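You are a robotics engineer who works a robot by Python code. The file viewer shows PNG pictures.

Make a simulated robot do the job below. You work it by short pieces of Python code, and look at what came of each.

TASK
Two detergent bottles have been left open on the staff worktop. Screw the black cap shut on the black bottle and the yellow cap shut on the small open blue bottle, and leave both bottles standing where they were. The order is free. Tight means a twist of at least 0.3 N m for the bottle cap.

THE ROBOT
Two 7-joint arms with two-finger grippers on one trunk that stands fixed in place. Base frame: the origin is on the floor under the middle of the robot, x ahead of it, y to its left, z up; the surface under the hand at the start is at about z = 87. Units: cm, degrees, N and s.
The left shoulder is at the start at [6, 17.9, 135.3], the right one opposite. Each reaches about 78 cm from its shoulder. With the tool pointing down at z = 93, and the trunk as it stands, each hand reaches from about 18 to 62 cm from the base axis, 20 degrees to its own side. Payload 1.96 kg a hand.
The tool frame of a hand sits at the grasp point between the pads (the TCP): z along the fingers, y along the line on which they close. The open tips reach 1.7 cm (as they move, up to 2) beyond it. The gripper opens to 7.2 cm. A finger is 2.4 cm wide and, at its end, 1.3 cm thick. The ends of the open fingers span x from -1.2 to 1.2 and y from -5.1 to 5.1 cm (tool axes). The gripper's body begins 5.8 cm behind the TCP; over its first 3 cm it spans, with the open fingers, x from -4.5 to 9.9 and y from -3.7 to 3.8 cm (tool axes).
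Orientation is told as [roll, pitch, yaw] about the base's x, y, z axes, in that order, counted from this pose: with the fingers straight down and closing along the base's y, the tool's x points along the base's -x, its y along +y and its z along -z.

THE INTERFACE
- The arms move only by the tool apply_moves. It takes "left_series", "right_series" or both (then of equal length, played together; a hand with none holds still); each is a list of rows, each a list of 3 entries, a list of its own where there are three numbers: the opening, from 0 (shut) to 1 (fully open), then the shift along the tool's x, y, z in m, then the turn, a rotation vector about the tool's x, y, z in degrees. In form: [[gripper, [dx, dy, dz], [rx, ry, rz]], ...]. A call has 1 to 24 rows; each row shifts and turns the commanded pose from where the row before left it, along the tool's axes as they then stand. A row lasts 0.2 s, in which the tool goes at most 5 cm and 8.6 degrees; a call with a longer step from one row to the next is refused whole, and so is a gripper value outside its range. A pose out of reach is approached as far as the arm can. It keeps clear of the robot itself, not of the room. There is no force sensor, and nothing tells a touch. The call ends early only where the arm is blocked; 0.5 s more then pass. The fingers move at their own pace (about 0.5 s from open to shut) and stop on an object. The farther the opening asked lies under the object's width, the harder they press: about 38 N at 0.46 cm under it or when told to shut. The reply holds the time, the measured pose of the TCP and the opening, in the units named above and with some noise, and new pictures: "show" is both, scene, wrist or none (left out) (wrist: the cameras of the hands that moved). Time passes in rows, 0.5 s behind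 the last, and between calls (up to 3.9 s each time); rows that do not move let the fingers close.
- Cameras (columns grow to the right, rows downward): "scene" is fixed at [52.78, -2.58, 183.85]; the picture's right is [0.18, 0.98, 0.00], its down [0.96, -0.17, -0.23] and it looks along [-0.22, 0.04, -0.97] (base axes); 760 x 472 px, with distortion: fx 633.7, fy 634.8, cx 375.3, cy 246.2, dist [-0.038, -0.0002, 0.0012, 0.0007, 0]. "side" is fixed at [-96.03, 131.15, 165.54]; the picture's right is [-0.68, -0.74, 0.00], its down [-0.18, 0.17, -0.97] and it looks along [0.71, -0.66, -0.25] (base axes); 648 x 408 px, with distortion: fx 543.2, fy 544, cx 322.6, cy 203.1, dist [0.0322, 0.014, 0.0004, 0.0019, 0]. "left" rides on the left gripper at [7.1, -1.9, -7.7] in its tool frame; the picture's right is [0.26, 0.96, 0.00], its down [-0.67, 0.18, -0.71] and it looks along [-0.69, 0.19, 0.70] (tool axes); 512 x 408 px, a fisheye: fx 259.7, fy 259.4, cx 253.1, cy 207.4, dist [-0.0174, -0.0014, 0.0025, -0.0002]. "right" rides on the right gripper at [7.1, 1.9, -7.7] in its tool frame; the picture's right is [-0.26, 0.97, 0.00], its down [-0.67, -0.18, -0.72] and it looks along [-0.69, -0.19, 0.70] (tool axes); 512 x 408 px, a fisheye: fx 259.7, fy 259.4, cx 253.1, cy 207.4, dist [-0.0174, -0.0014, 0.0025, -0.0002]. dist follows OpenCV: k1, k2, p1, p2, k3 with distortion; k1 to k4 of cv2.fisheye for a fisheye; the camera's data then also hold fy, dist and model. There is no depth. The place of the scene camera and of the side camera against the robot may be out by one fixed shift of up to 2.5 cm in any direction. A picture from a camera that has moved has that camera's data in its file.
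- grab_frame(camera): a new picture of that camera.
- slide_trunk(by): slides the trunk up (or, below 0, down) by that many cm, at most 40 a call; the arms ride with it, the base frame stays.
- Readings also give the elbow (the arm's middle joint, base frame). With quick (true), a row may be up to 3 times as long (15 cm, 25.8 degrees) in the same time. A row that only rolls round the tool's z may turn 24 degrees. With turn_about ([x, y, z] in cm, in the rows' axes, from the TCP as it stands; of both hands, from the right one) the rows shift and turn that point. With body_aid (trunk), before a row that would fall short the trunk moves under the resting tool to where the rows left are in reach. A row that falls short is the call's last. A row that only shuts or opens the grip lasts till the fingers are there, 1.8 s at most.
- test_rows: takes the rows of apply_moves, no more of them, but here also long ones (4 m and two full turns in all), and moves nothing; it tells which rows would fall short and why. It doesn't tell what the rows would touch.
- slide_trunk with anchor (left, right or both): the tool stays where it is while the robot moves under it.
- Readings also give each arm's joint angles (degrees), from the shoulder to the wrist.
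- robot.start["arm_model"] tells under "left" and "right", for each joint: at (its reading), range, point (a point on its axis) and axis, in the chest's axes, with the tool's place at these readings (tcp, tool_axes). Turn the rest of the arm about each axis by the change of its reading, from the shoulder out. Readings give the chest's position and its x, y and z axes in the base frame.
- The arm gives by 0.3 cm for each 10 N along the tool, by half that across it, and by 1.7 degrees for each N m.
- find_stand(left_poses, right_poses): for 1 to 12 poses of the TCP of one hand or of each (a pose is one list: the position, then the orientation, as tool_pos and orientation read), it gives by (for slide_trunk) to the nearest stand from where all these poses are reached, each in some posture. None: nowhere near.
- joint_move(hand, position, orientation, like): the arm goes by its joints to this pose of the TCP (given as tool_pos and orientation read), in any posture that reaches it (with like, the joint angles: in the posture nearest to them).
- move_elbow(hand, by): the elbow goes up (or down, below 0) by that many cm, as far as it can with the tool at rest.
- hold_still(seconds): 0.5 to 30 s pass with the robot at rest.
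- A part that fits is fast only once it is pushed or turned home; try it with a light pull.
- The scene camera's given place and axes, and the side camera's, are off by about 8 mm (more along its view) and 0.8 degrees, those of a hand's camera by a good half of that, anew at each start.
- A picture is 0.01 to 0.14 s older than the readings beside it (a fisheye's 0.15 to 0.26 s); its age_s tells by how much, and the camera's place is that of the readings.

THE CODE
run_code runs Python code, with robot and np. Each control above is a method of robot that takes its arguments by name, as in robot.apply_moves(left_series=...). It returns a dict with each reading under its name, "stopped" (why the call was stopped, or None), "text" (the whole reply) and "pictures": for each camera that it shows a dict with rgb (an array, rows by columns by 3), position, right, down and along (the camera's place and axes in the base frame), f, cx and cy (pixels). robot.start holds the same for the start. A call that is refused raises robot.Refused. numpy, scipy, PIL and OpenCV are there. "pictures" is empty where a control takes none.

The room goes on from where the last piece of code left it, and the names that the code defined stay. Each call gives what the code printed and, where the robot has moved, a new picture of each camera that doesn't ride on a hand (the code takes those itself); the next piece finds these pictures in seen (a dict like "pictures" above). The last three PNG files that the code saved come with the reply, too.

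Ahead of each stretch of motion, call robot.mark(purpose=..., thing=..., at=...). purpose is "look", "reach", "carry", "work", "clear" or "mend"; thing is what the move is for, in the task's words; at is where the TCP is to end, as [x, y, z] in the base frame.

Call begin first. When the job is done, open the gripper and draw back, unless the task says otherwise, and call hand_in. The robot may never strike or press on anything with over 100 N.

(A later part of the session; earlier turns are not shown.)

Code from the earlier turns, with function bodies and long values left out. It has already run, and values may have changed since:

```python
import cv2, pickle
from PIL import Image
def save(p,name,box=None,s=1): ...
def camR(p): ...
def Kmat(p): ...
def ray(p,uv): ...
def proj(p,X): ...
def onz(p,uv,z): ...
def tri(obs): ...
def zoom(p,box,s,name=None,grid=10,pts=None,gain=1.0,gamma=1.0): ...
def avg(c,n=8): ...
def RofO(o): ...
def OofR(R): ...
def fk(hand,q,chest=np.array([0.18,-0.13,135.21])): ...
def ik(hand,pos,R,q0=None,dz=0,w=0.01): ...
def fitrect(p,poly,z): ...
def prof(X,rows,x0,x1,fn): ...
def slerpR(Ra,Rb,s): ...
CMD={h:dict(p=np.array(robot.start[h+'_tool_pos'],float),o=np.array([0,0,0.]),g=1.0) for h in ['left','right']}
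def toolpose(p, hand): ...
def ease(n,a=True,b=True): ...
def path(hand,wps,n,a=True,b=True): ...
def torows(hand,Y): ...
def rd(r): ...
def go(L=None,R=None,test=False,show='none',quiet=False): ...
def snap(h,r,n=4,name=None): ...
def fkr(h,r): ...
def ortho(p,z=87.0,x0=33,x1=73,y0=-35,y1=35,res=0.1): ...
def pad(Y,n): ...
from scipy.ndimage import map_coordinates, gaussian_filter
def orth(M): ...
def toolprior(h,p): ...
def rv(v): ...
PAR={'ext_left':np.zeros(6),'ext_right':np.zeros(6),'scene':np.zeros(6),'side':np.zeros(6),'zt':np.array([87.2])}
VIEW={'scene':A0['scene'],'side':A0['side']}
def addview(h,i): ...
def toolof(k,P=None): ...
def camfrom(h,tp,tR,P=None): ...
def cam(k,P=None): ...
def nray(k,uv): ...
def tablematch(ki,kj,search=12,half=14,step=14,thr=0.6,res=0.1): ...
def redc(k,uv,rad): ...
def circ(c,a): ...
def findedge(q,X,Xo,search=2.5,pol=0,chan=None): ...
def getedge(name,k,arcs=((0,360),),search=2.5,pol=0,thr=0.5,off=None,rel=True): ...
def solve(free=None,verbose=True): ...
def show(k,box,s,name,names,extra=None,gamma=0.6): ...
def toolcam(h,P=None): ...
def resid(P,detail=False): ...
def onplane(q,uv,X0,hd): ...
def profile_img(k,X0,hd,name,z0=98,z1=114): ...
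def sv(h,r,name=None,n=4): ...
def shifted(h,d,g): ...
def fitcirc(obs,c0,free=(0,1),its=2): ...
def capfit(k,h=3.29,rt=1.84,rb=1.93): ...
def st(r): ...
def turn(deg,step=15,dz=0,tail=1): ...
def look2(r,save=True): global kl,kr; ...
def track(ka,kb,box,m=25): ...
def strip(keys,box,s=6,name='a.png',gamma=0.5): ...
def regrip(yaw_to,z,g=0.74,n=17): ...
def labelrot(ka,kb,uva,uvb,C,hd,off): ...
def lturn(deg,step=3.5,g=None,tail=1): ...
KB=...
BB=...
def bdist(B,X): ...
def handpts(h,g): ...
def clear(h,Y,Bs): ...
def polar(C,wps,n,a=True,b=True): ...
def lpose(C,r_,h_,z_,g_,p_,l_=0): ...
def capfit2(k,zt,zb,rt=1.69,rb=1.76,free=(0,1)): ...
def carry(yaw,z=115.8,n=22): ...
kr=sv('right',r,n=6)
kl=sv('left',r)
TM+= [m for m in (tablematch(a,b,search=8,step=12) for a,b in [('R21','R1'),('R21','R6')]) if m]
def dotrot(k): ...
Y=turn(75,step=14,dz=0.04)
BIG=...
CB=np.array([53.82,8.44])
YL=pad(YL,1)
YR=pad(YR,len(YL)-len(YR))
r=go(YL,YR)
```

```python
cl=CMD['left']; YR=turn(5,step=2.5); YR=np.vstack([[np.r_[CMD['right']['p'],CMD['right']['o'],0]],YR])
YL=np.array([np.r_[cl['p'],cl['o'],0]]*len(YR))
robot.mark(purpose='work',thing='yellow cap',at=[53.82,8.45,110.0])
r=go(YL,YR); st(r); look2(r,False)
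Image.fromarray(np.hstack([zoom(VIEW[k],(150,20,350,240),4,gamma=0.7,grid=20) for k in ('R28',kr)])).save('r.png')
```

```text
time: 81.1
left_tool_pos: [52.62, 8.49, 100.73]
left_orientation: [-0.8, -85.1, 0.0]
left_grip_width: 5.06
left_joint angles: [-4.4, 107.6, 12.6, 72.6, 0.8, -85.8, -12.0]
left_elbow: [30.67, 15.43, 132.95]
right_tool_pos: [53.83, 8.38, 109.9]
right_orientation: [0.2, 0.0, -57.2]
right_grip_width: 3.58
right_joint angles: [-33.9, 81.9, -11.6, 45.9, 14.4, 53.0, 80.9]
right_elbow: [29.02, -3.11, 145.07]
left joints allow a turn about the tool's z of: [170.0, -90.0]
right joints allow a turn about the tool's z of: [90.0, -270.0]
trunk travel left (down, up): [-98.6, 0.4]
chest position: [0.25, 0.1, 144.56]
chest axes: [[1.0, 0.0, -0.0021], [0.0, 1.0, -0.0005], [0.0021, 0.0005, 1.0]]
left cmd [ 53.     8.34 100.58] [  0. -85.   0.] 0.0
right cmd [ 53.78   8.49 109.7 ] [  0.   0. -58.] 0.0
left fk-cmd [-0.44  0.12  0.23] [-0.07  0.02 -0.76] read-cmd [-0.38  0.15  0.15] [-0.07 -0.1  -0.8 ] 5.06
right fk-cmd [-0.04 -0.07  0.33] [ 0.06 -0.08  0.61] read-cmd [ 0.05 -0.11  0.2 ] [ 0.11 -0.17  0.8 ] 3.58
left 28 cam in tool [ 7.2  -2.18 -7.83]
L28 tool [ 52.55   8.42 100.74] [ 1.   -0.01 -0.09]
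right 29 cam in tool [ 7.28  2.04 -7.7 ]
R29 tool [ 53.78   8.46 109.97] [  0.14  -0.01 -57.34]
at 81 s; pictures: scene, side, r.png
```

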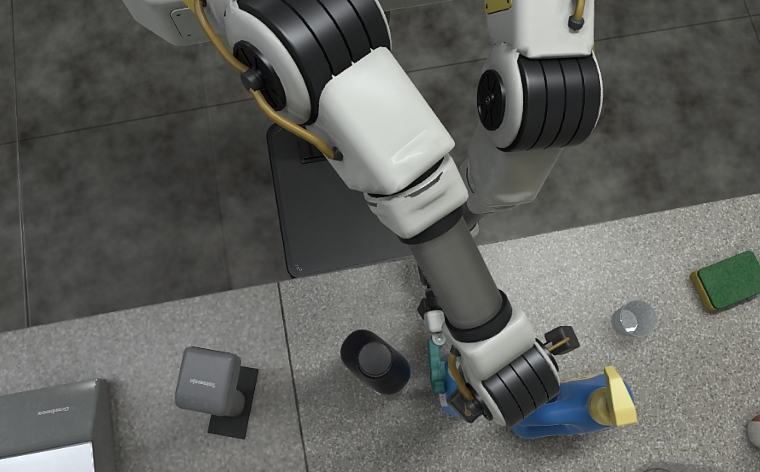

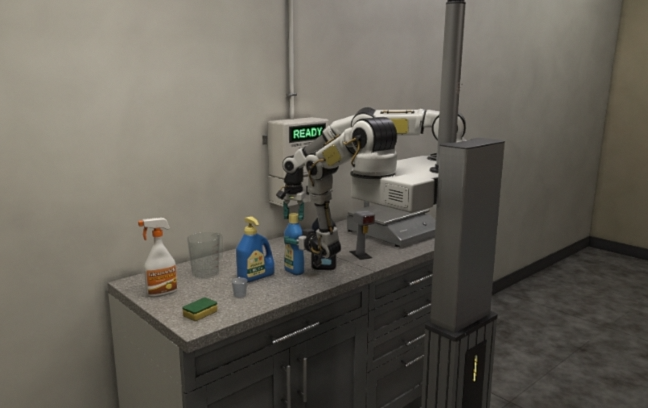

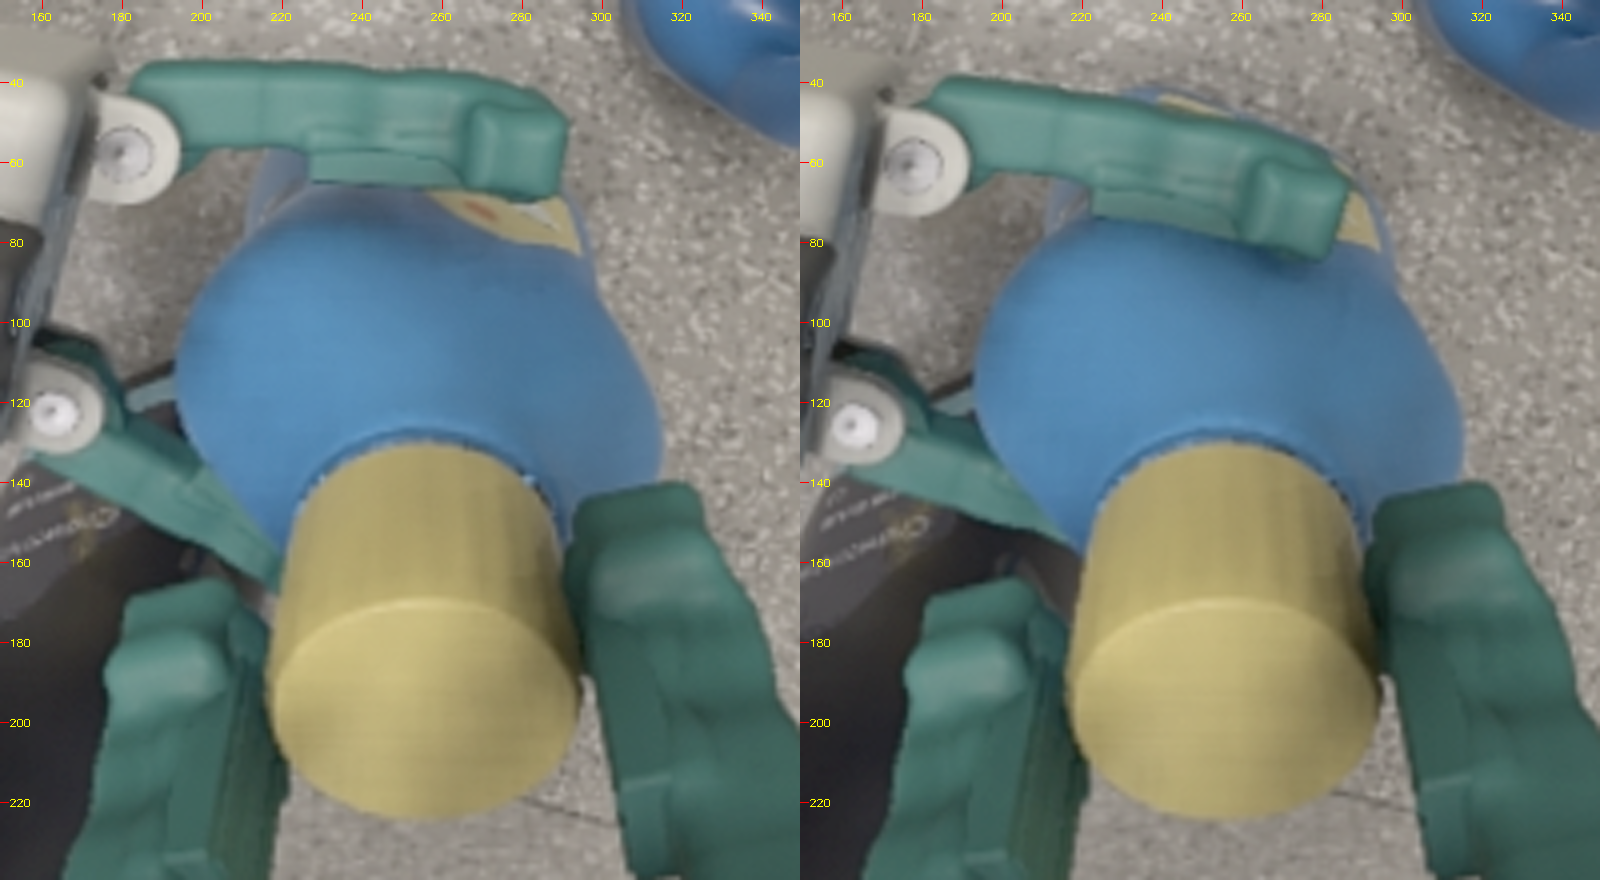

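```python
YR=turn(4,step=2)
r=go(None,YR); st(r); look2(r,False)
Image.fromarray(np.hstack([zoom(VIEW[k],(150,20,350,240),4,gamma=0.7,grid=20) for k in ('R29',kr)])).save('r.png')
```

```text
time: 82.0
left_tool_pos: [52.63, 8.5, 100.73]
left_orientation: [-0.8, -85.0, -0.1]
left_grip_width: 5.06
left_joint angles: [-4.4, 107.6, 12.5, 72.6, 0.7, -85.8, -11.9]
left_elbow: [30.67, 15.43, 132.95]
right_tool_pos: [53.84, 8.39, 109.9]
right_orientation: [0.2, 0.1, -61.5]
right_grip_width: 3.58
right_joint angles: [-34.2, 82.1, -12.2, 45.7, 15.1, 53.1, 84.8]
right_elbow: [28.75, -3.21, 144.71]
right joints allow a turn about the tool's z of: [90.0, -270.0]
trunk travel left (down, up): [-98.6, 0.4]
chest position: [0.24, 0.1, 144.56]
chest axes: [[1.0, 0.0, -0.0021], [0.0, 1.0, -0.0005], [0.0021, 0.0005, 1.0]]
left cmd [ 53.     8.34 100.58] [  0. -85.   0.] 0.0
right cmd [ 53.78   8.49 109.7 ] [  0.   0. -62.] 0.0
left fk-cmd [-0.45  0.14  0.23] [-0.08 -0.01 -0.88] read-cmd [-0.37  0.16  0.15] [-0.07  0.   -0.9 ] 5.06
right fk-cmd [-0.06 -0.01  0.28] [ 0.04 -0.09  0.55] read-cmd [ 0.06 -0.1   0.2 ] [ 0.18 -0.13  0.5 ] 3.58
left 29 cam in tool [ 7.18 -1.92 -7.82]
L29 tool [ 52.55   8.49 100.75] [ 1.   -0.02 -0.09]
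right 30 cam in tool [ 7.23  1.93 -7.72]
R30 tool [ 53.76   8.46 109.96] [  0.14   0.01 -61.51]
at 82 s; pictures: scene, side, r.png
```

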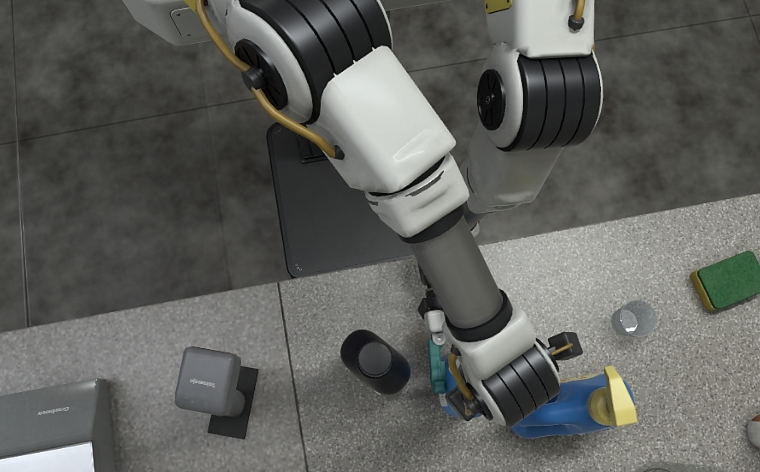

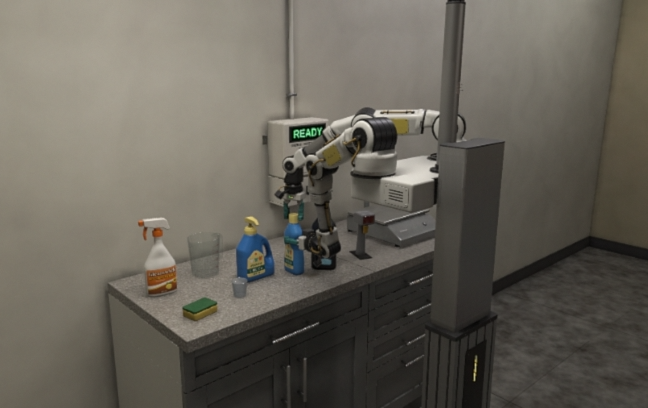

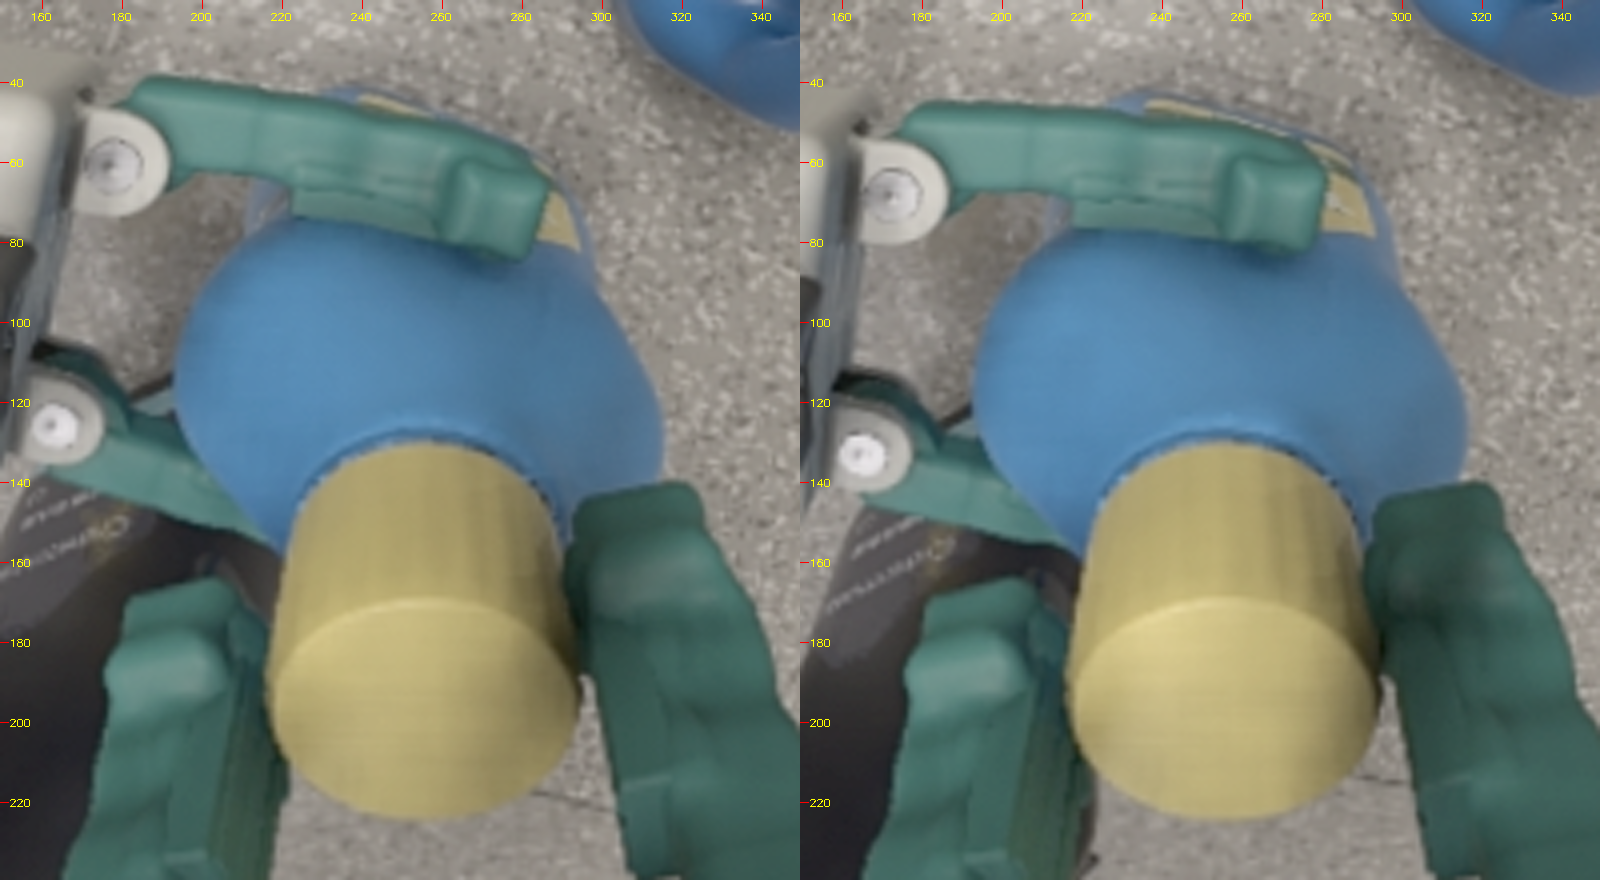

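```python
def unwrap(k,r_=1.75):
    q=toolcam('right'); a=np.radians(np.arange(-75,75,0.25)+14); zs=np.arange(0.5,2.9,0.05); A,Z=np.meshgrid(a,zs)
    uv=proj(q,np.c_[r_*np.cos(A).ravel(),r_*np.sin(A).ravel(),Z.ravel()]); g=VIEW[k]['rgb'].astype(float)[...,:2].mean(-1)
    return map_coordinates(g,[uv[:,1],uv[:,0]],order=3).reshape(A.shape)
ks=['R25','R26','R27','R28','R29','R30']; U=[unwrap(k) for k in ks]
prof_=[(lambda p:gaussian_filter(p,3)/gaussian_filter(p,28)-1)(u.mean(0)) for u in U]
im=np.vstack([np.tile(np.clip(128+p*5000,0,255),(50,1)) for p in prof_]).astype(np.uint8)
Image.fromarray(cv2.resize(im,None,fx=2,fy=2)).save('a.png')
for i in range(len(ks)-1):
    a,b=prof_[i][80:-80],prof_[i+1]; cc=[np.corrcoef(a,b[80+s:len(b)-80+s])[0,1] for s in range(-40,41)]
    print(ks[i],ks[i+1],'shift deg',(np.argmax(cc)-40)*0.25,round(max(cc),2),'at0',round(cc[40],2))
```

```text
R25 R26 shift deg 3.5 0.38 at0 0.1
R26 R27 shift deg 9.75 0.14 at0 -0.02
R27 R28 shift deg -1.5 0.49 at0 0.44
R28 R29 shift deg 0.0 0.97 at0 0.97
R29 R30 shift deg 0.0 0.97 at0 0.97
at 82 s; pictures: a.png
```

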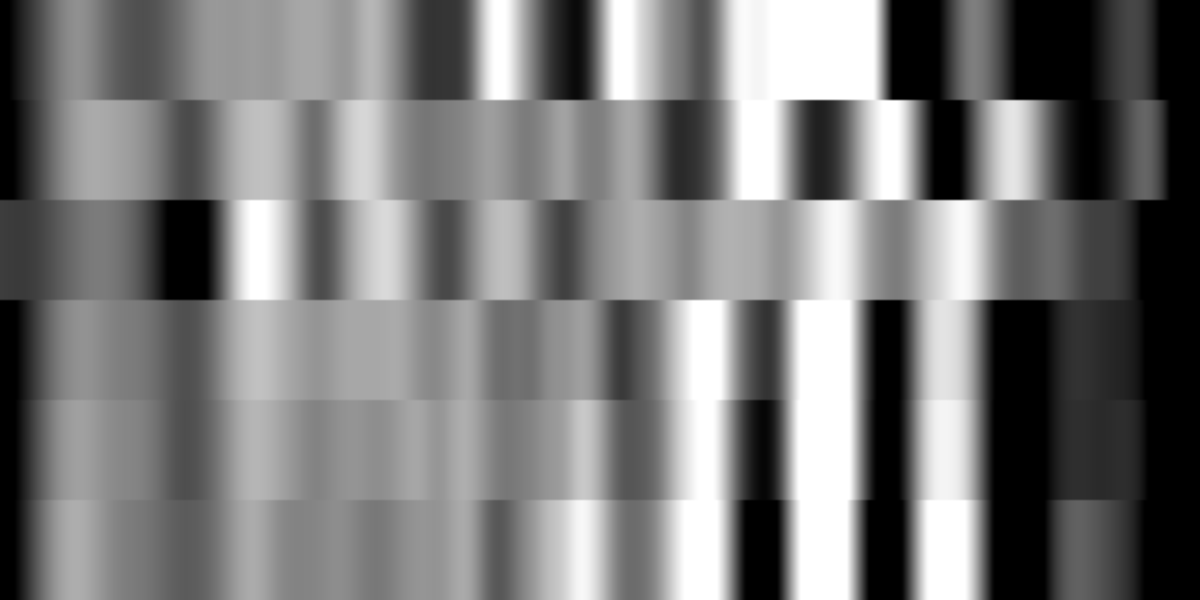

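```python
def relrot_table(ka,kb):
    # yaw of view b against view a from worktop texture, both drawn with a's calibration chain
    m=tablematch(ka,kb,search=8,step=8,half=12)
    ca,cb=cam(ka),cam(kb); zt=PAR['zt'][0]
    def hit(c,d): w=d@camR(c); return c['position']+w*((zt-c['position'][2])/w[:,2])[:,None]
    return m
for k in ['R26','R27','R28','R29','R30']:
    ms=[m for m in (tablematch(k,b,search=8,step=12) for b in ('R1','R0','R6')) if m]; TM+=ms
solve(free=['R26','R27','R28','R29','R30'],verbose=False)
for k in ['R26','R27','R28','R29','R30']:
    tp,tR=toolof(k); print(k,'true yaw - cmd',(OofR(tR)[2]-VIEW[k]['cmd']['o'][2]).round(2),PAR[k])
# bottle against the right camera: silhouette of the shoulder
def sil(k):
    g=VIEW[k]['rgb'].astype(float); s=(g[...,2]-g[...,0])/(g.sum(-1)+1); out=[]
    for a in np.radians(list(range(-30,12,3))+list(range(170,205,3))):
        rr=np.arange(40,80,0.05); v=map_coordinates(s,[125+rr*np.sin(a),255+rr*np.cos(a)],order=1); out.append(rr[np.argmax(v<0.07)])
    return np.array(out)
S_={k:sil(k) for k in ['R27','R28','R29','R30']}
for k in S_: print(k,S_[k]-S_['R28'])
Image.fromarray(np.hstack([zoom(VIEW[k],(270,45,320,100),8,gamma=0.7,grid=10) for k in ('R27','R28','R29','R30')])).save('r.png')
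for k in ['L28','L29']:
    g0=cv2.cvtColor(VIEW['L27']['rgb'],cv2.COLOR_RGB2GRAY).astype(np.float32)[60:135,70:150]; g1=cv2.cvtColor(VIEW[k]['rgb'],cv2.COLOR_RGB2GRAY).astype(np.float32)[60:135,70:150]; print(k,cv2.phaseCorrelate(g0,g1))
Image.fromarray(np.hstack([zoom(VIEW[k],(170,100,370,300),3,gamma=0.6,grid=20) for k in ('L27','L28','L29')])).save('l.png')
```

```text
R26 R1 10 of 10 shift [-0.51 -0.65] span [49.2 10.6] [51.6 15.4]
R26 R0 9 of 9 shift [-0.59 -0.63] span [49.2 11.8] [51.6 15.4]
R26 R6 few 0
R27 R1 136 of 136 shift [ 0.29 -0.18] span [ 37.2 -24.2] [66.  32.2]
R27 R0 163 of 163 shift [ 0.34 -0.13] span [ 37.2 -27.8] [67.2 32.2]
R27 R6 40 of 40 shift [ 0.6  -0.27] span [ 37.2 -25.4] [54.  27.4]
R28 R1 25 of 25 shift [ 0.09 -0.03] span [ 37.2 -21.8] [51.6 14.2]
R28 R0 55 of 55 shift [ 0.12 -0.  ] span [ 37.2 -27.8] [67.2 14.2]
R28 R6 16 of 16 shift [0.16 0.01] span [ 37.2 -21.8] [44.4 11.8]
R29 R1 25 of 25 shift [-0.03 -0.3 ] span [37.2 -8.6] [51.6 14.2]
R29 R0 26 of 26 shift [-0.01 -0.27] span [37.2 -8.6] [67.2 14.2]
R29 R6 4 of 7 shift [ 0.74 -0.39] span [ 37.2 -12.2] [ 39.6 -11. ]
R30 R1 34 of 34 shift [ 0.07 -0.1 ] span [ 37.2 -18.2] [67.2 14.2]
R30 R0 69 of 69 shift [ 0.12 -0.03] span [ 37.2 -27.8] [67.2 14.2]
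R30 R6 24 of 24 shift [ 0.3  -0.08] span [ 37.2 -27.8] [60. 13.]
R26 true yaw - cmd 0.2 [-0.47 -0.58 -0.05 -0.07  0.05  0.11]
R27 true yaw - cmd 1.11 [ 0.04 -0.05 -0.08 -0.02 -0.03  1.16]
R28 true yaw - cmd 0.0 [ 0.04 -0.04 -0.02  0.02 -0.1   0.11]
R29 true yaw - cmd 2.37 [ 0.04 -0.04 -0.04  0.03 -0.04  1.71]
R30 true yaw - cmd 0.87 [ 0.08 -0.03  0.   -0.03 -0.05  0.38]
R27 [  0.15   0.15   0.3    0.45   0.65   0.7    0.7    0.8    0.8    0.7    0.6    0.65   0.4    0.45  15.65  17.1   18.7  -19.7   -1.8  -17.75  -5.65  -1.4   -0.55   0.2
   0.35   0.45]
R28 [0. 0. 0. 0. 0. 0. 0. 0. 0. 0. 0. 0. 0. 0. 0. 0. 0. 0. 0. 0. 0. 0. 0. 0. 0. 0.]
R29 [  0.75   0.45   0.7    0.5    0.7    0.65   0.75   0.7    0.65   0.65   0.45   0.55   0.3    0.15   0.     0.     0.    -1.05  16.1  -11.65  -3.85  -0.8   -0.35   0.15
   0.15   0.15]
R30 [  2.35   2.2    2.25   2.4    2.6    2.65   2.8    2.55   2.4    2.     1.65   1.4    1.     0.65  39.95  37.35  36.7  -14.2    1.4  -16.3   -4.9   -1.25  -0.45  -0.05
  -0.05   0.1 ]
L28 ((1.766345398351362, 0.5993753742667636), 0.7683577063878377)
L29 ((3.0332056797971347, 0.8866594873159173), 0.6359622871081034)
at 82 s; pictures: r.png, l.png
```

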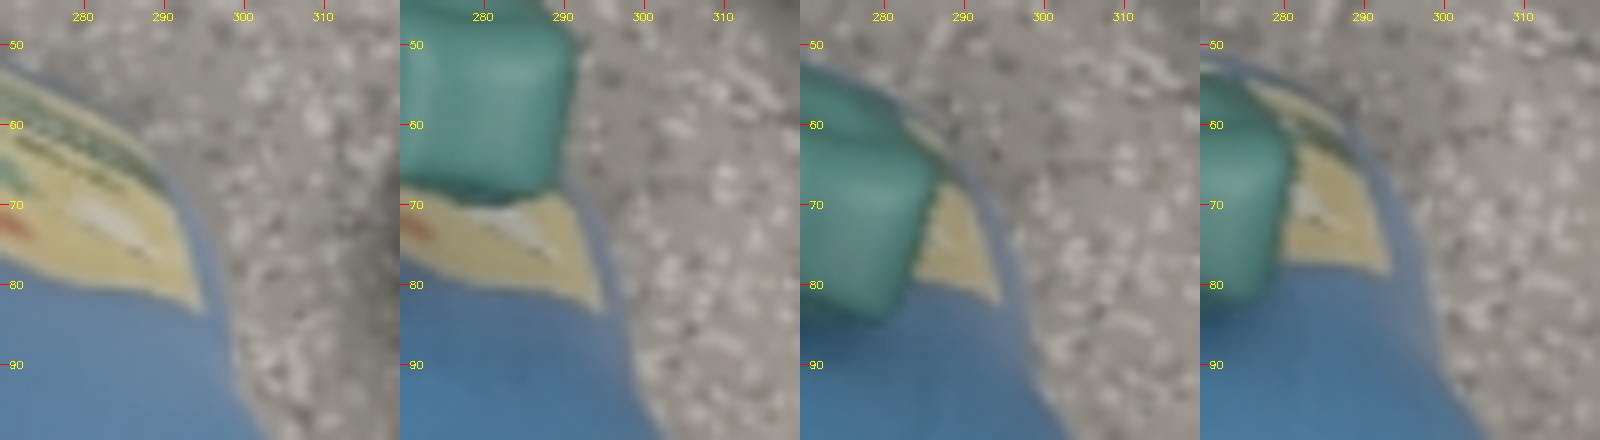

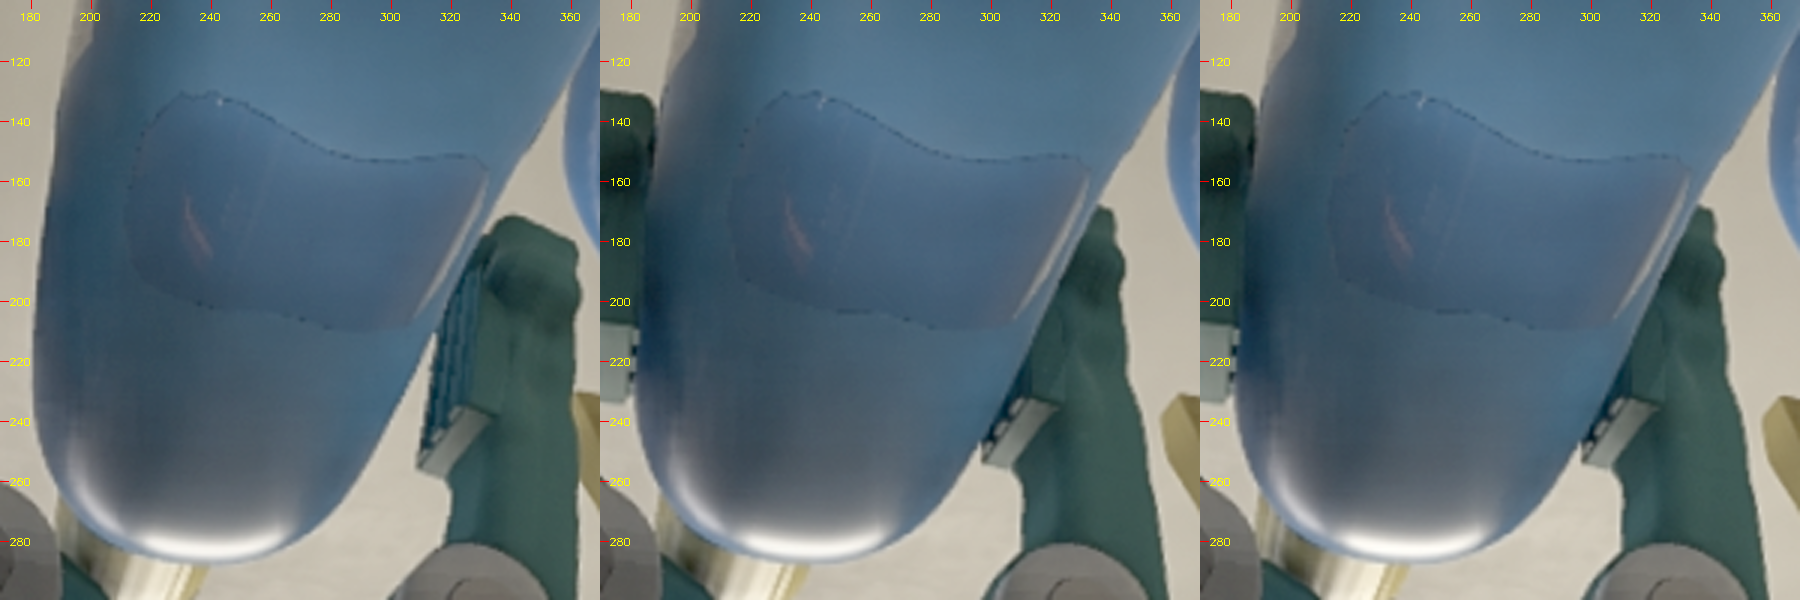

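```python
r=robot.hold_still(seconds=1.0); st(r); print(r['left_joint angles'],r['right_joint angles']); look2(r,False)
for k in ['L28','L29',kl]:
    g0=cv2.cvtColor(VIEW['L27']['rgb'],cv2.COLOR_RGB2GRAY).astype(np.float32)[60:135,70:150]; g1=cv2.cvtColor(VIEW[k]['rgb'],cv2.COLOR_RGB2GRAY).astype(np.float32)[60:135,70:150]; print(k,cv2.phaseCorrelate(g0,g1))
TM+=[m for m in (tablematch(kr,b,search=8,step=12) for b in ('R1','R0','R6')) if m]
solve(free=[kr],verbose=False); print('true yaw - cmd',(OofR(toolof(kr)[1])[2]-CMD['right']['o'][2]).round(2))
print(sil(kr)-S_['R28'])
```

```text
left fk-cmd [-0.41  0.13  0.26] [-0.16 -0.07 -0.73] read-cmd [-0.37  0.16  0.15] [-0.07 -0.1  -0.7 ] 5.06
right fk-cmd [ 0.05 -0.07  0.39] [ 0.01 -0.23  0.49] read-cmd [ 0.05 -0.09  0.2 ] [ 0.18 -0.13  0.5 ] 3.58
[-4.4, 107.6, 12.6, 72.6, 0.8, -85.9, -11.9] [-34.2, 81.9, -12.3, 45.9, 15.1, 53.0, 84.8]
left 30 cam in tool [ 7.12 -2.02 -7.9 ]
L30 tool [ 52.56   8.47 100.77] [ 1.   -0.01 -0.09]
right 31 cam in tool [ 7.23  1.93 -7.72]
R31 tool [ 53.81   8.44 110.01] [  0.2   -0.04 -61.53]
L28 ((1.766345398351362, 0.5993753742667636), 0.7683577063878377)
L29 ((3.0332056797971347, 0.8866594873159173), 0.6359622871081034)
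L30 ((1.7853179871423563, 0.6429221712299977), 0.7527241118748983)
R31 R1 36 of 36 shift [ 0.04 -0.  ] span [ 37.2 -19.4] [67.2 14.2]
R31 R0 71 of 71 shift [0.04 0.01] span [ 37.2 -27.8] [67.2 14.2]
R31 R6 28 of 28 shift [0.08 0.03] span [ 37.2 -27.8] [60. 13.]
true yaw - cmd 0.54
[  2.6    2.4    2.45   2.5    2.85   2.8    3.     2.75   2.55   2.2    1.8    1.55   1.05   0.65  39.35  37.2   37.1  -15.65   1.05 -16.4   -4.9   -1.25  -0.45  -0.05
   0.    -0.05]
at 83 s; pictures: scene, side
```

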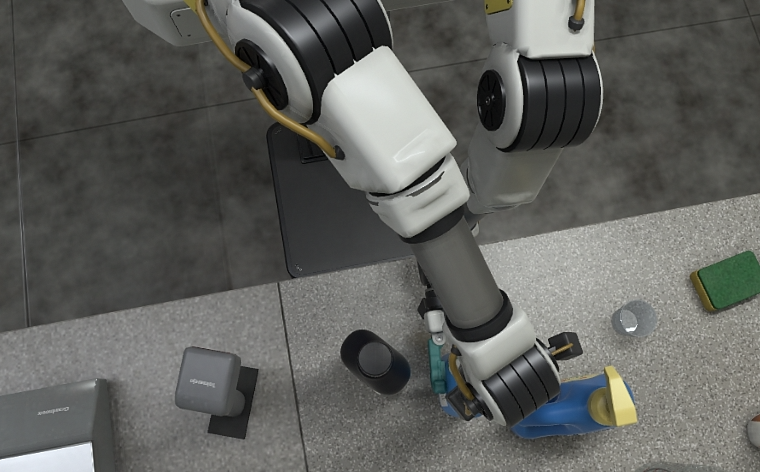

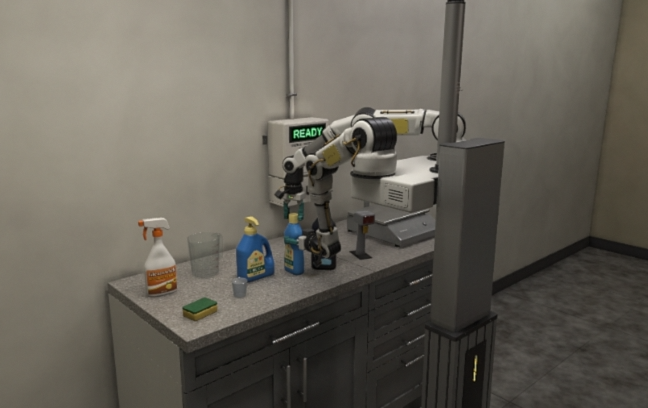

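```python
YR=turn(10,step=2.5,tail=2)
r=go(None,YR,quiet=True); st(r); look2(r,False)
def ribshift(ka,kb):
    a,b=[(lambda p:gaussian_filter(p,3)/gaussian_filter(p,28)-1)(unwrap(k).mean(0)) for k in(ka,kb)]; a=a[80:-80]
    cc=[np.corrcoef(a,b[80+s:len(b)-80+s])[0,1] for s in range(-30,31)]; return (np.argmax(cc)-30)*0.25,round(max(cc),2),round(cc[30],2)
def lshift(k):
    g0=cv2.cvtColor(VIEW['L27']['rgb'],cv2.COLOR_RGB2GRAY).astype(np.float32)[60:135,70:150]; g1=cv2.cvtColor(VIEW[k]['rgb'],cv2.COLOR_RGB2GRAY).astype(np.float32)[60:135,70:150]; return np.round(cv2.phaseCorrelate(g0,g1)[0],2)
print('ribs',ribshift('R31',kr),'left view shift',lshift(kl))
Image.fromarray(np.hstack([zoom(VIEW[k],(150,20,350,240),4,gamma=0.7,grid=20) for k in ('R31',kr)])).save('r.png')
```

```text
left fk-cmd [-0.37  0.17  0.3 ] [-0.08 -0.12 -0.91] read-cmd [-0.38  0.17  0.15] [-0.1 -0.  -0.9] 5.06
right fk-cmd [-0.08  0.04  0.28] [ 0.01 -0.1   0.9 ] read-cmd [ 0.05 -0.09  0.19] [ 0.06 -0.19  0.9 ] 3.58
left 31 cam in tool [ 7.32 -2.04 -7.86]
L31 tool [ 52.57   8.49 100.75] [ 1.   -0.02 -0.09]
right 32 cam in tool [ 7.25  1.94 -7.8 ]
R32 tool [ 53.75   8.5  109.97] [  0.14  -0.03 -71.12]
ribs (np.float64(0.0), np.float64(0.98), np.float64(0.98)) left view shift [2.08 0.66]
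at 84 s; pictures: scene, side, r.png
```

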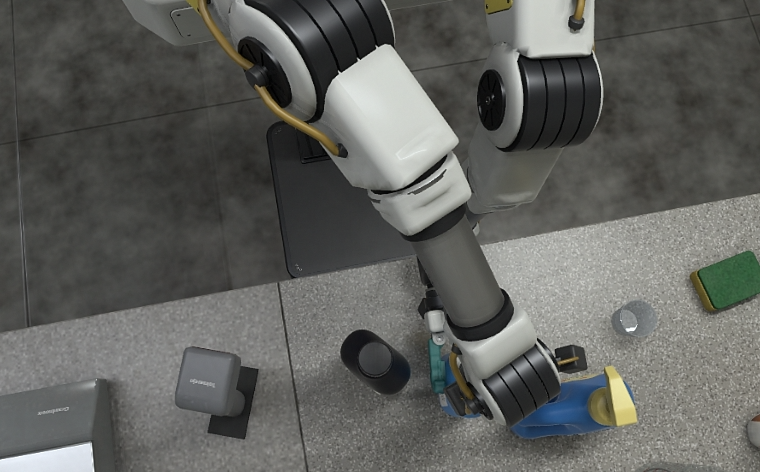

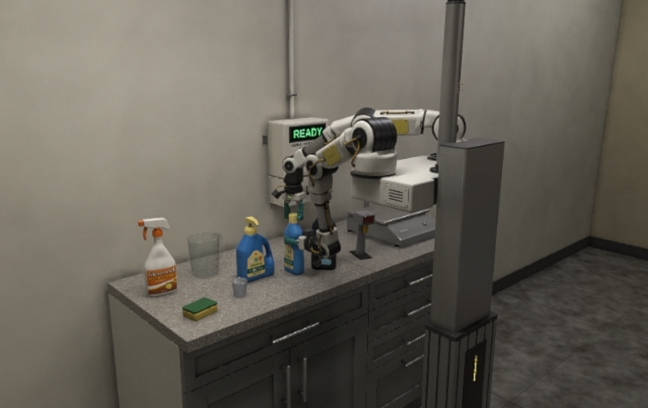

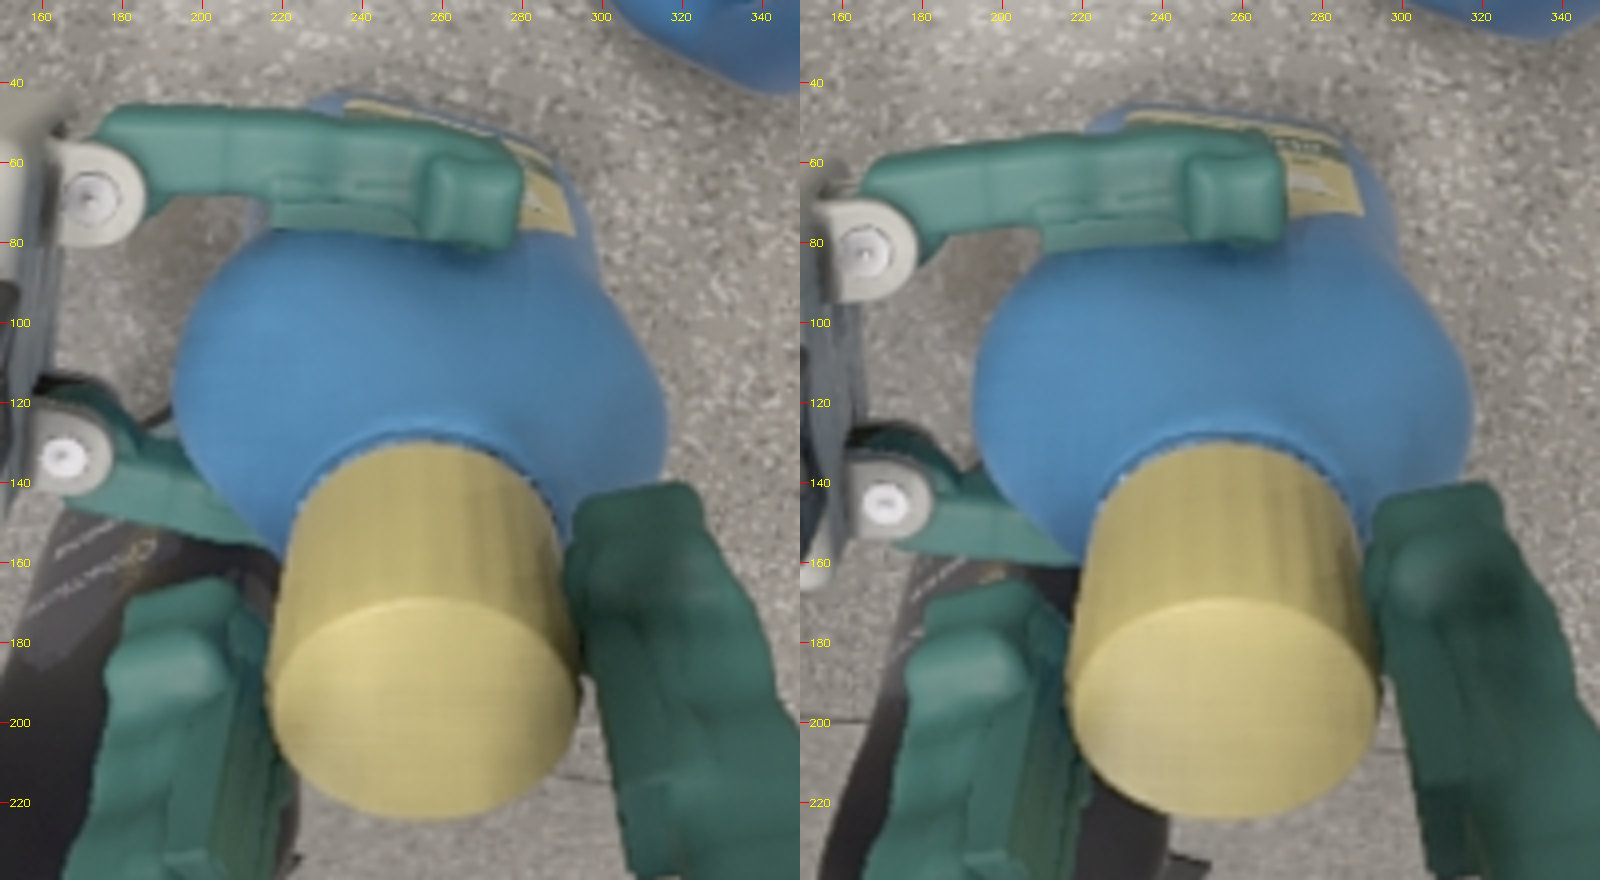

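```python
YR=turn(9,step=2.5,tail=2)
r=go(None,YR,quiet=True); st(r); look2(r,False)
print('ribs',ribshift('R32',kr),'left view shift',lshift(kl))
Image.fromarray(np.hstack([zoom(VIEW[k],(150,20,350,240),4,gamma=0.7,grid=20) for k in ('R32',kr)])).save('r.png')
Image.fromarray(np.hstack([zoom(VIEW[k],(200,20,305,130),5,gamma=0.5,grid=10) for k in ('R17','R18','R19')])).save('a.png')
```

```text
left fk-cmd [-0.41  0.14  0.27] [-0.08 -0.03 -1.02] read-cmd [-0.38  0.17  0.08] [-0.09  0.1  -1.  ] 5.06
right fk-cmd [-0.07  0.04  0.27] [-0.02  0.02  0.85] read-cmd [ 0.04 -0.07  0.16] [-0.1  -0.02  0.8 ] 3.57
left 32 cam in tool [ 7.26 -2.05 -7.86]
L32 tool [ 52.55   8.47 100.72] [ 1.   -0.02 -0.09]
right 33 cam in tool [ 7.18  1.95 -7.79]
R33 tool [ 53.77   8.5  109.94] [ -0.02  -0.05 -80.18]
ribs (np.float64(-6.25), np.float64(0.98), np.float64(-0.42)) left view shift [3.42 0.86]
at 86 s; pictures: scene, side, r.png, a.png
```

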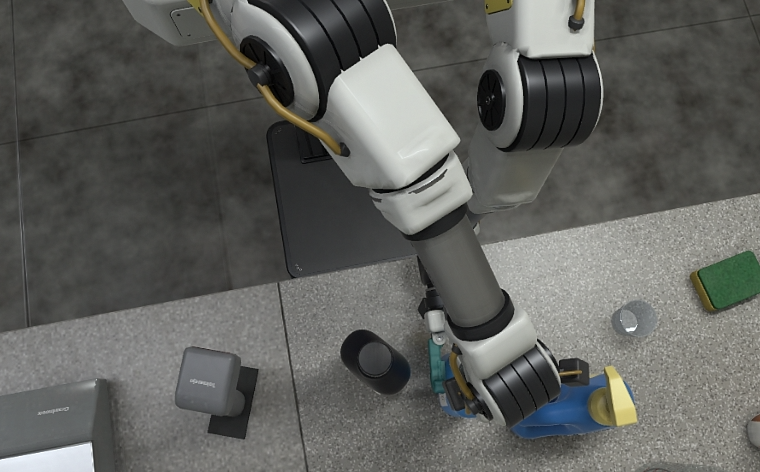

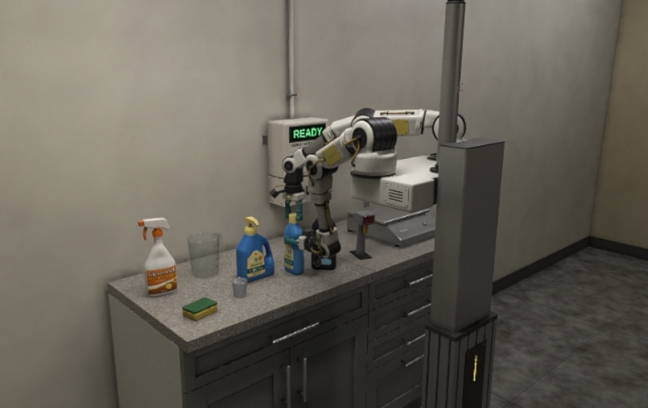

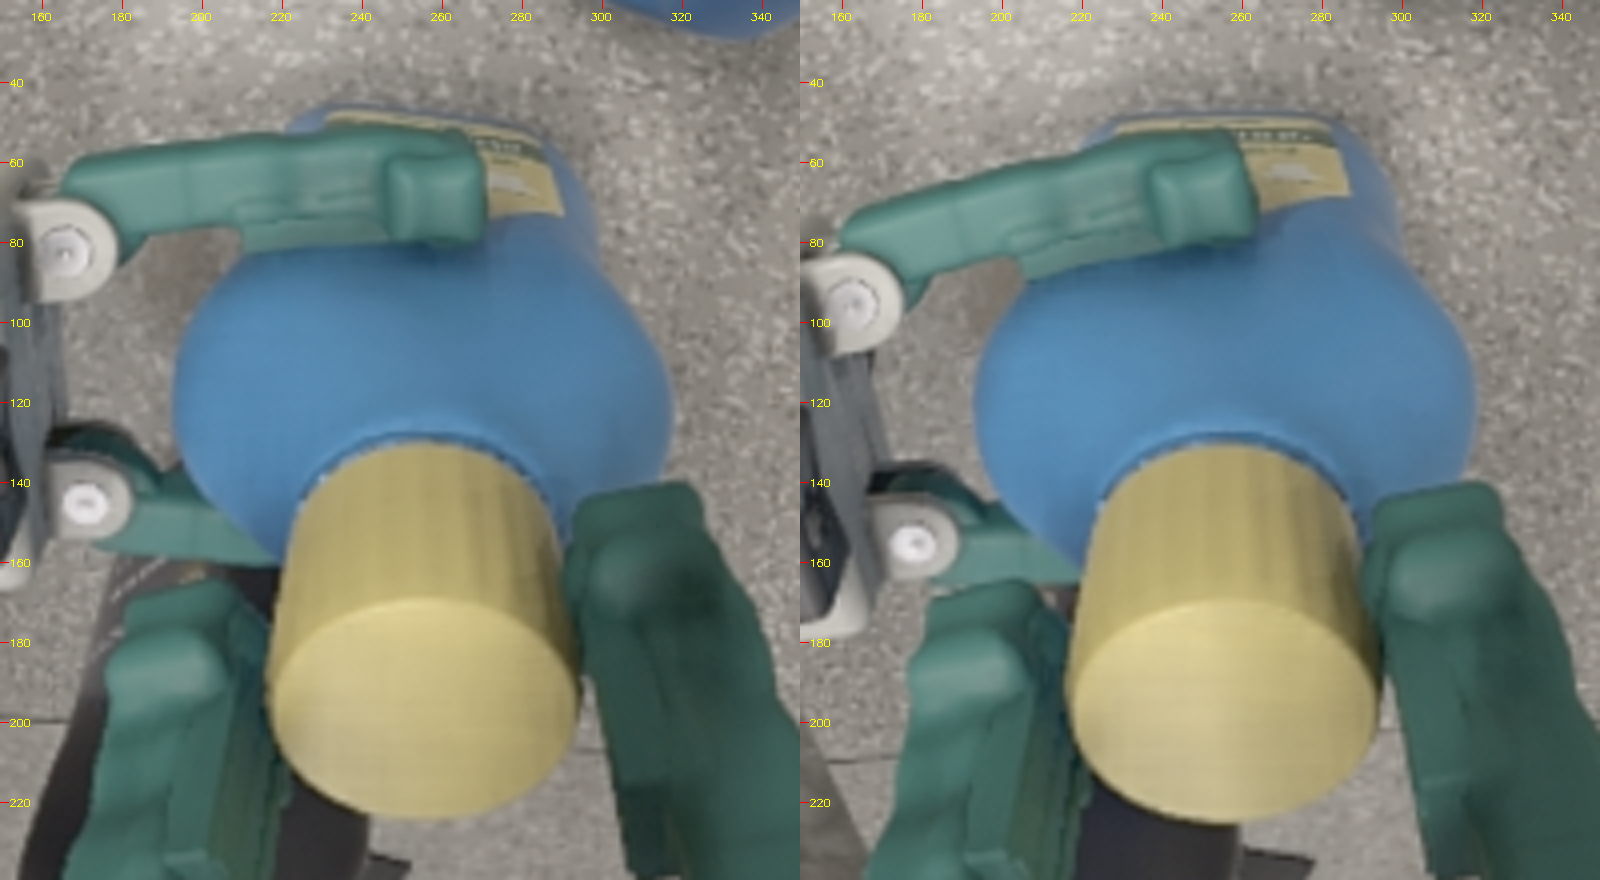

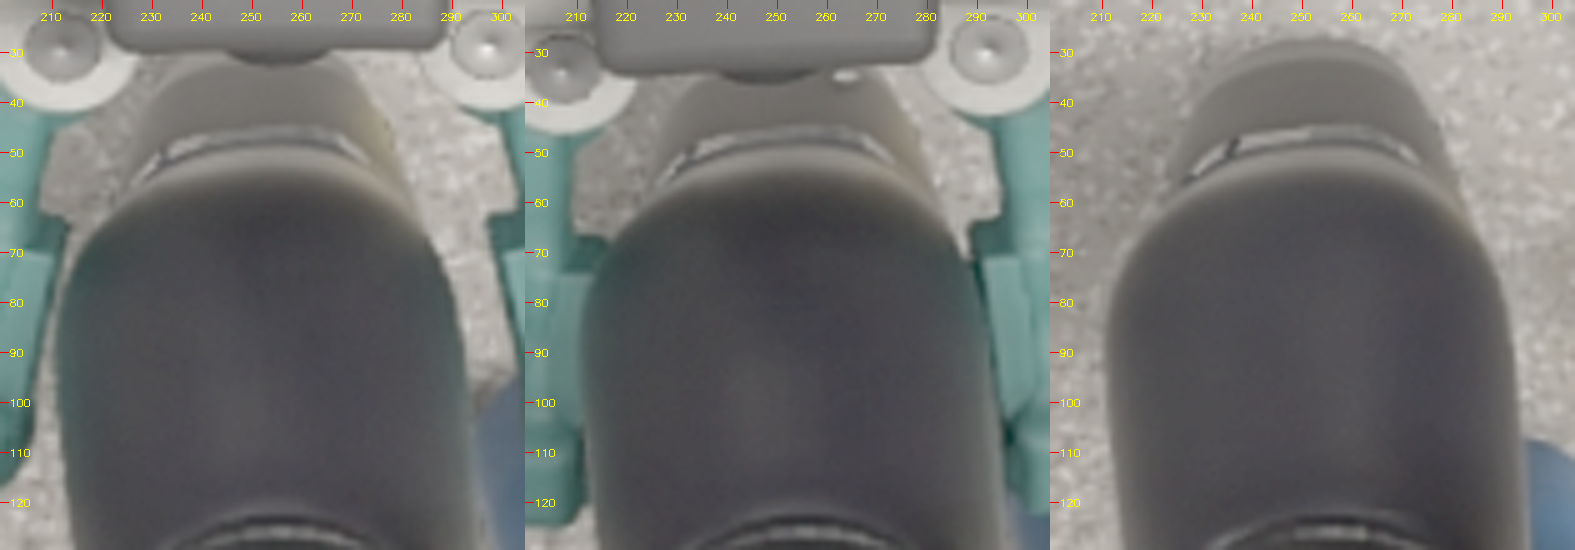

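```python
c0=dict(CMD['left']); pre=np.array([np.r_[c0['p'],c0['o'],1]])
CMD['left']=dict(p=c0['p'],o=c0['o'],g=1.0)
YL=path('left',[(0.55,[45.8,8.5,101.2],[0,-85,0],1),(1,[41.5,12.5,104],[0,-83,-4],1)],9); CMD['left']=c0
c=CMD['right']; x,y=c['p'][:2]
zz=[109.7]*5+[109.95,110.15]+[110.15]*7+[110.0,109.86,109.86,109.86]
yy=[-81]*7+[-75,-63,-49,-35,-21,-9,-3]+[-3]*4
YR=np.array([[x,y,z,0,0,w,0] for z,w in zip(zz,yy)])
YL=np.vstack([pre,YL]); YL=pad(YL,len(YR)-len(YL)); clear('left',YL[:10],[KB,BB,BIG]); go(YL,YR,test=True)
robot.mark(purpose='carry',thing='small blue bottle: back to its old heading, left hand clear',at=[53.82,8.45,109.95])
r=go(YL,YR); st(r); look2(r,False)
Image.fromarray(np.hstack([zoom(VIEW[k],(150,20,350,240),4,gamma=0.7,grid=20) for k in ('R33',kr)])).save('r.png'); save(VIEW[kl],'l.png',s=2)
print('ribs',ribshift('R33',kr),'outline change',(sil(kr)-sil('R33'))[:14])
```

```text
[ 53.    8.3 100.6   0.  -85.    0.    1. ] [2.3, 0.7, 2.9] zmin 91.3
[ 52.2   8.3 100.6   0.  -85.    0.    1. ] [2.1, 0.9, 3.5] zmin 91.4
[ 50.8   8.4 100.6   0.  -85.    0.    1. ] [1.8, 1.2, 4.6] zmin 91.4
[ 49.    8.4 100.8   0.  -85.    0.    1. ] [1.7, 1.7, 6.2] zmin 91.5
[ 47.2   8.4 101.    0.  -85.    0.    1. ] [2.3, 2.5, 7.8] zmin 91.7
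[ 45.6   8.5 101.2   0.  -85.   -0.    1. ] [3.3, 3.7, 9.3] zmin 92.0
[ 44.1   9.3 101.9   0.  -84.6  -0.7   1. ] [4.8, 4.6, 10.6] zmin 92.7
[ 42.8  10.6 102.8   0.  -84.   -2.1   1. ] [6.7, 5.7, 11.7] zmin 93.7
[ 42.   11.8 103.5   0.  -83.4  -3.3   1. ] [8.2, 6.6, 12.3] zmin 94.5
[ 41.5  12.5 104.    0.  -83.   -4.    1. ] [9.1, 7.2, 12.6] zmin 95.0
left_series 18 max step 0.0208 1.5
right_series 18 max step 0.0025 14.0
every row is in reach
time: 90.2
left_tool_pos: [41.25, 12.65, 104.01]
left_orientation: [-1.2, -82.9, -2.8]
left_grip_width: 7.21
left_joint angles: [-1.1, 100.1, 6.2, 104.1, -3.1, -106.8, -7.3]
left_elbow: [31.89, 17.27, 136.41]
right_tool_pos: [53.81, 8.43, 109.88]
right_orientation: [-0.2, 0.1, -2.9]
right_grip_width: 3.57
right_joint angles: [-30.4, 81.8, -3.0, 45.2, 3.4, 53.2, 30.9]
right_elbow: [29.67, -4.38, 144.92]
left joints allow a turn about the tool's z of: [180.0, -230.0]
right joints allow a turn about the tool's z of: [150.0, -210.0]
trunk travel left (down, up): [-98.6, 0.4]
chest position: [0.3, 0.12, 144.56]
chest axes: [[1.0, 0.0, -0.0025], [0.0, 1.0, -0.0006], [0.0025, 0.0006, 1.0]]
left cmd [ 41.5  12.5 104. ] [  0. -83.  -4.] 1.0
right cmd [ 53.78   8.49 109.86] [ 0.  0. -3.] 0.0
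left fk-cmd [-0.41  0.14  0.21] [-0.16  0.25  0.23] read-cmd [-0.25  0.15  0.01] [-0.14  0.11  0.01] 7.21
right fk-cmd [-0.1   0.06  0.13] [-0.33  0.17  0.03] read-cmd [ 0.03 -0.06  0.02] [-0.19  0.11  0.1 ] 3.57
left 33 cam in tool [ 7.01 -2.08 -8.01]
L33 tool [ 41.09  12.62 104.13] [ 0.99 -0.07 -0.13]
right 34 cam in tool [ 7.17  2.05 -7.75]
R34 tool [ 53.72   8.51 109.95] [-0.31  0.14 -2.95]
ribs (np.float64(6.5), np.float64(0.49), np.float64(-0.12)) outline change [0.2  0.55 0.6  0.85 0.95 1.05 1.   1.05 1.2  1.05 0.9  0.85 0.8  0.55]
at 90 s; pictures: scene, side, r.png, l.png
```

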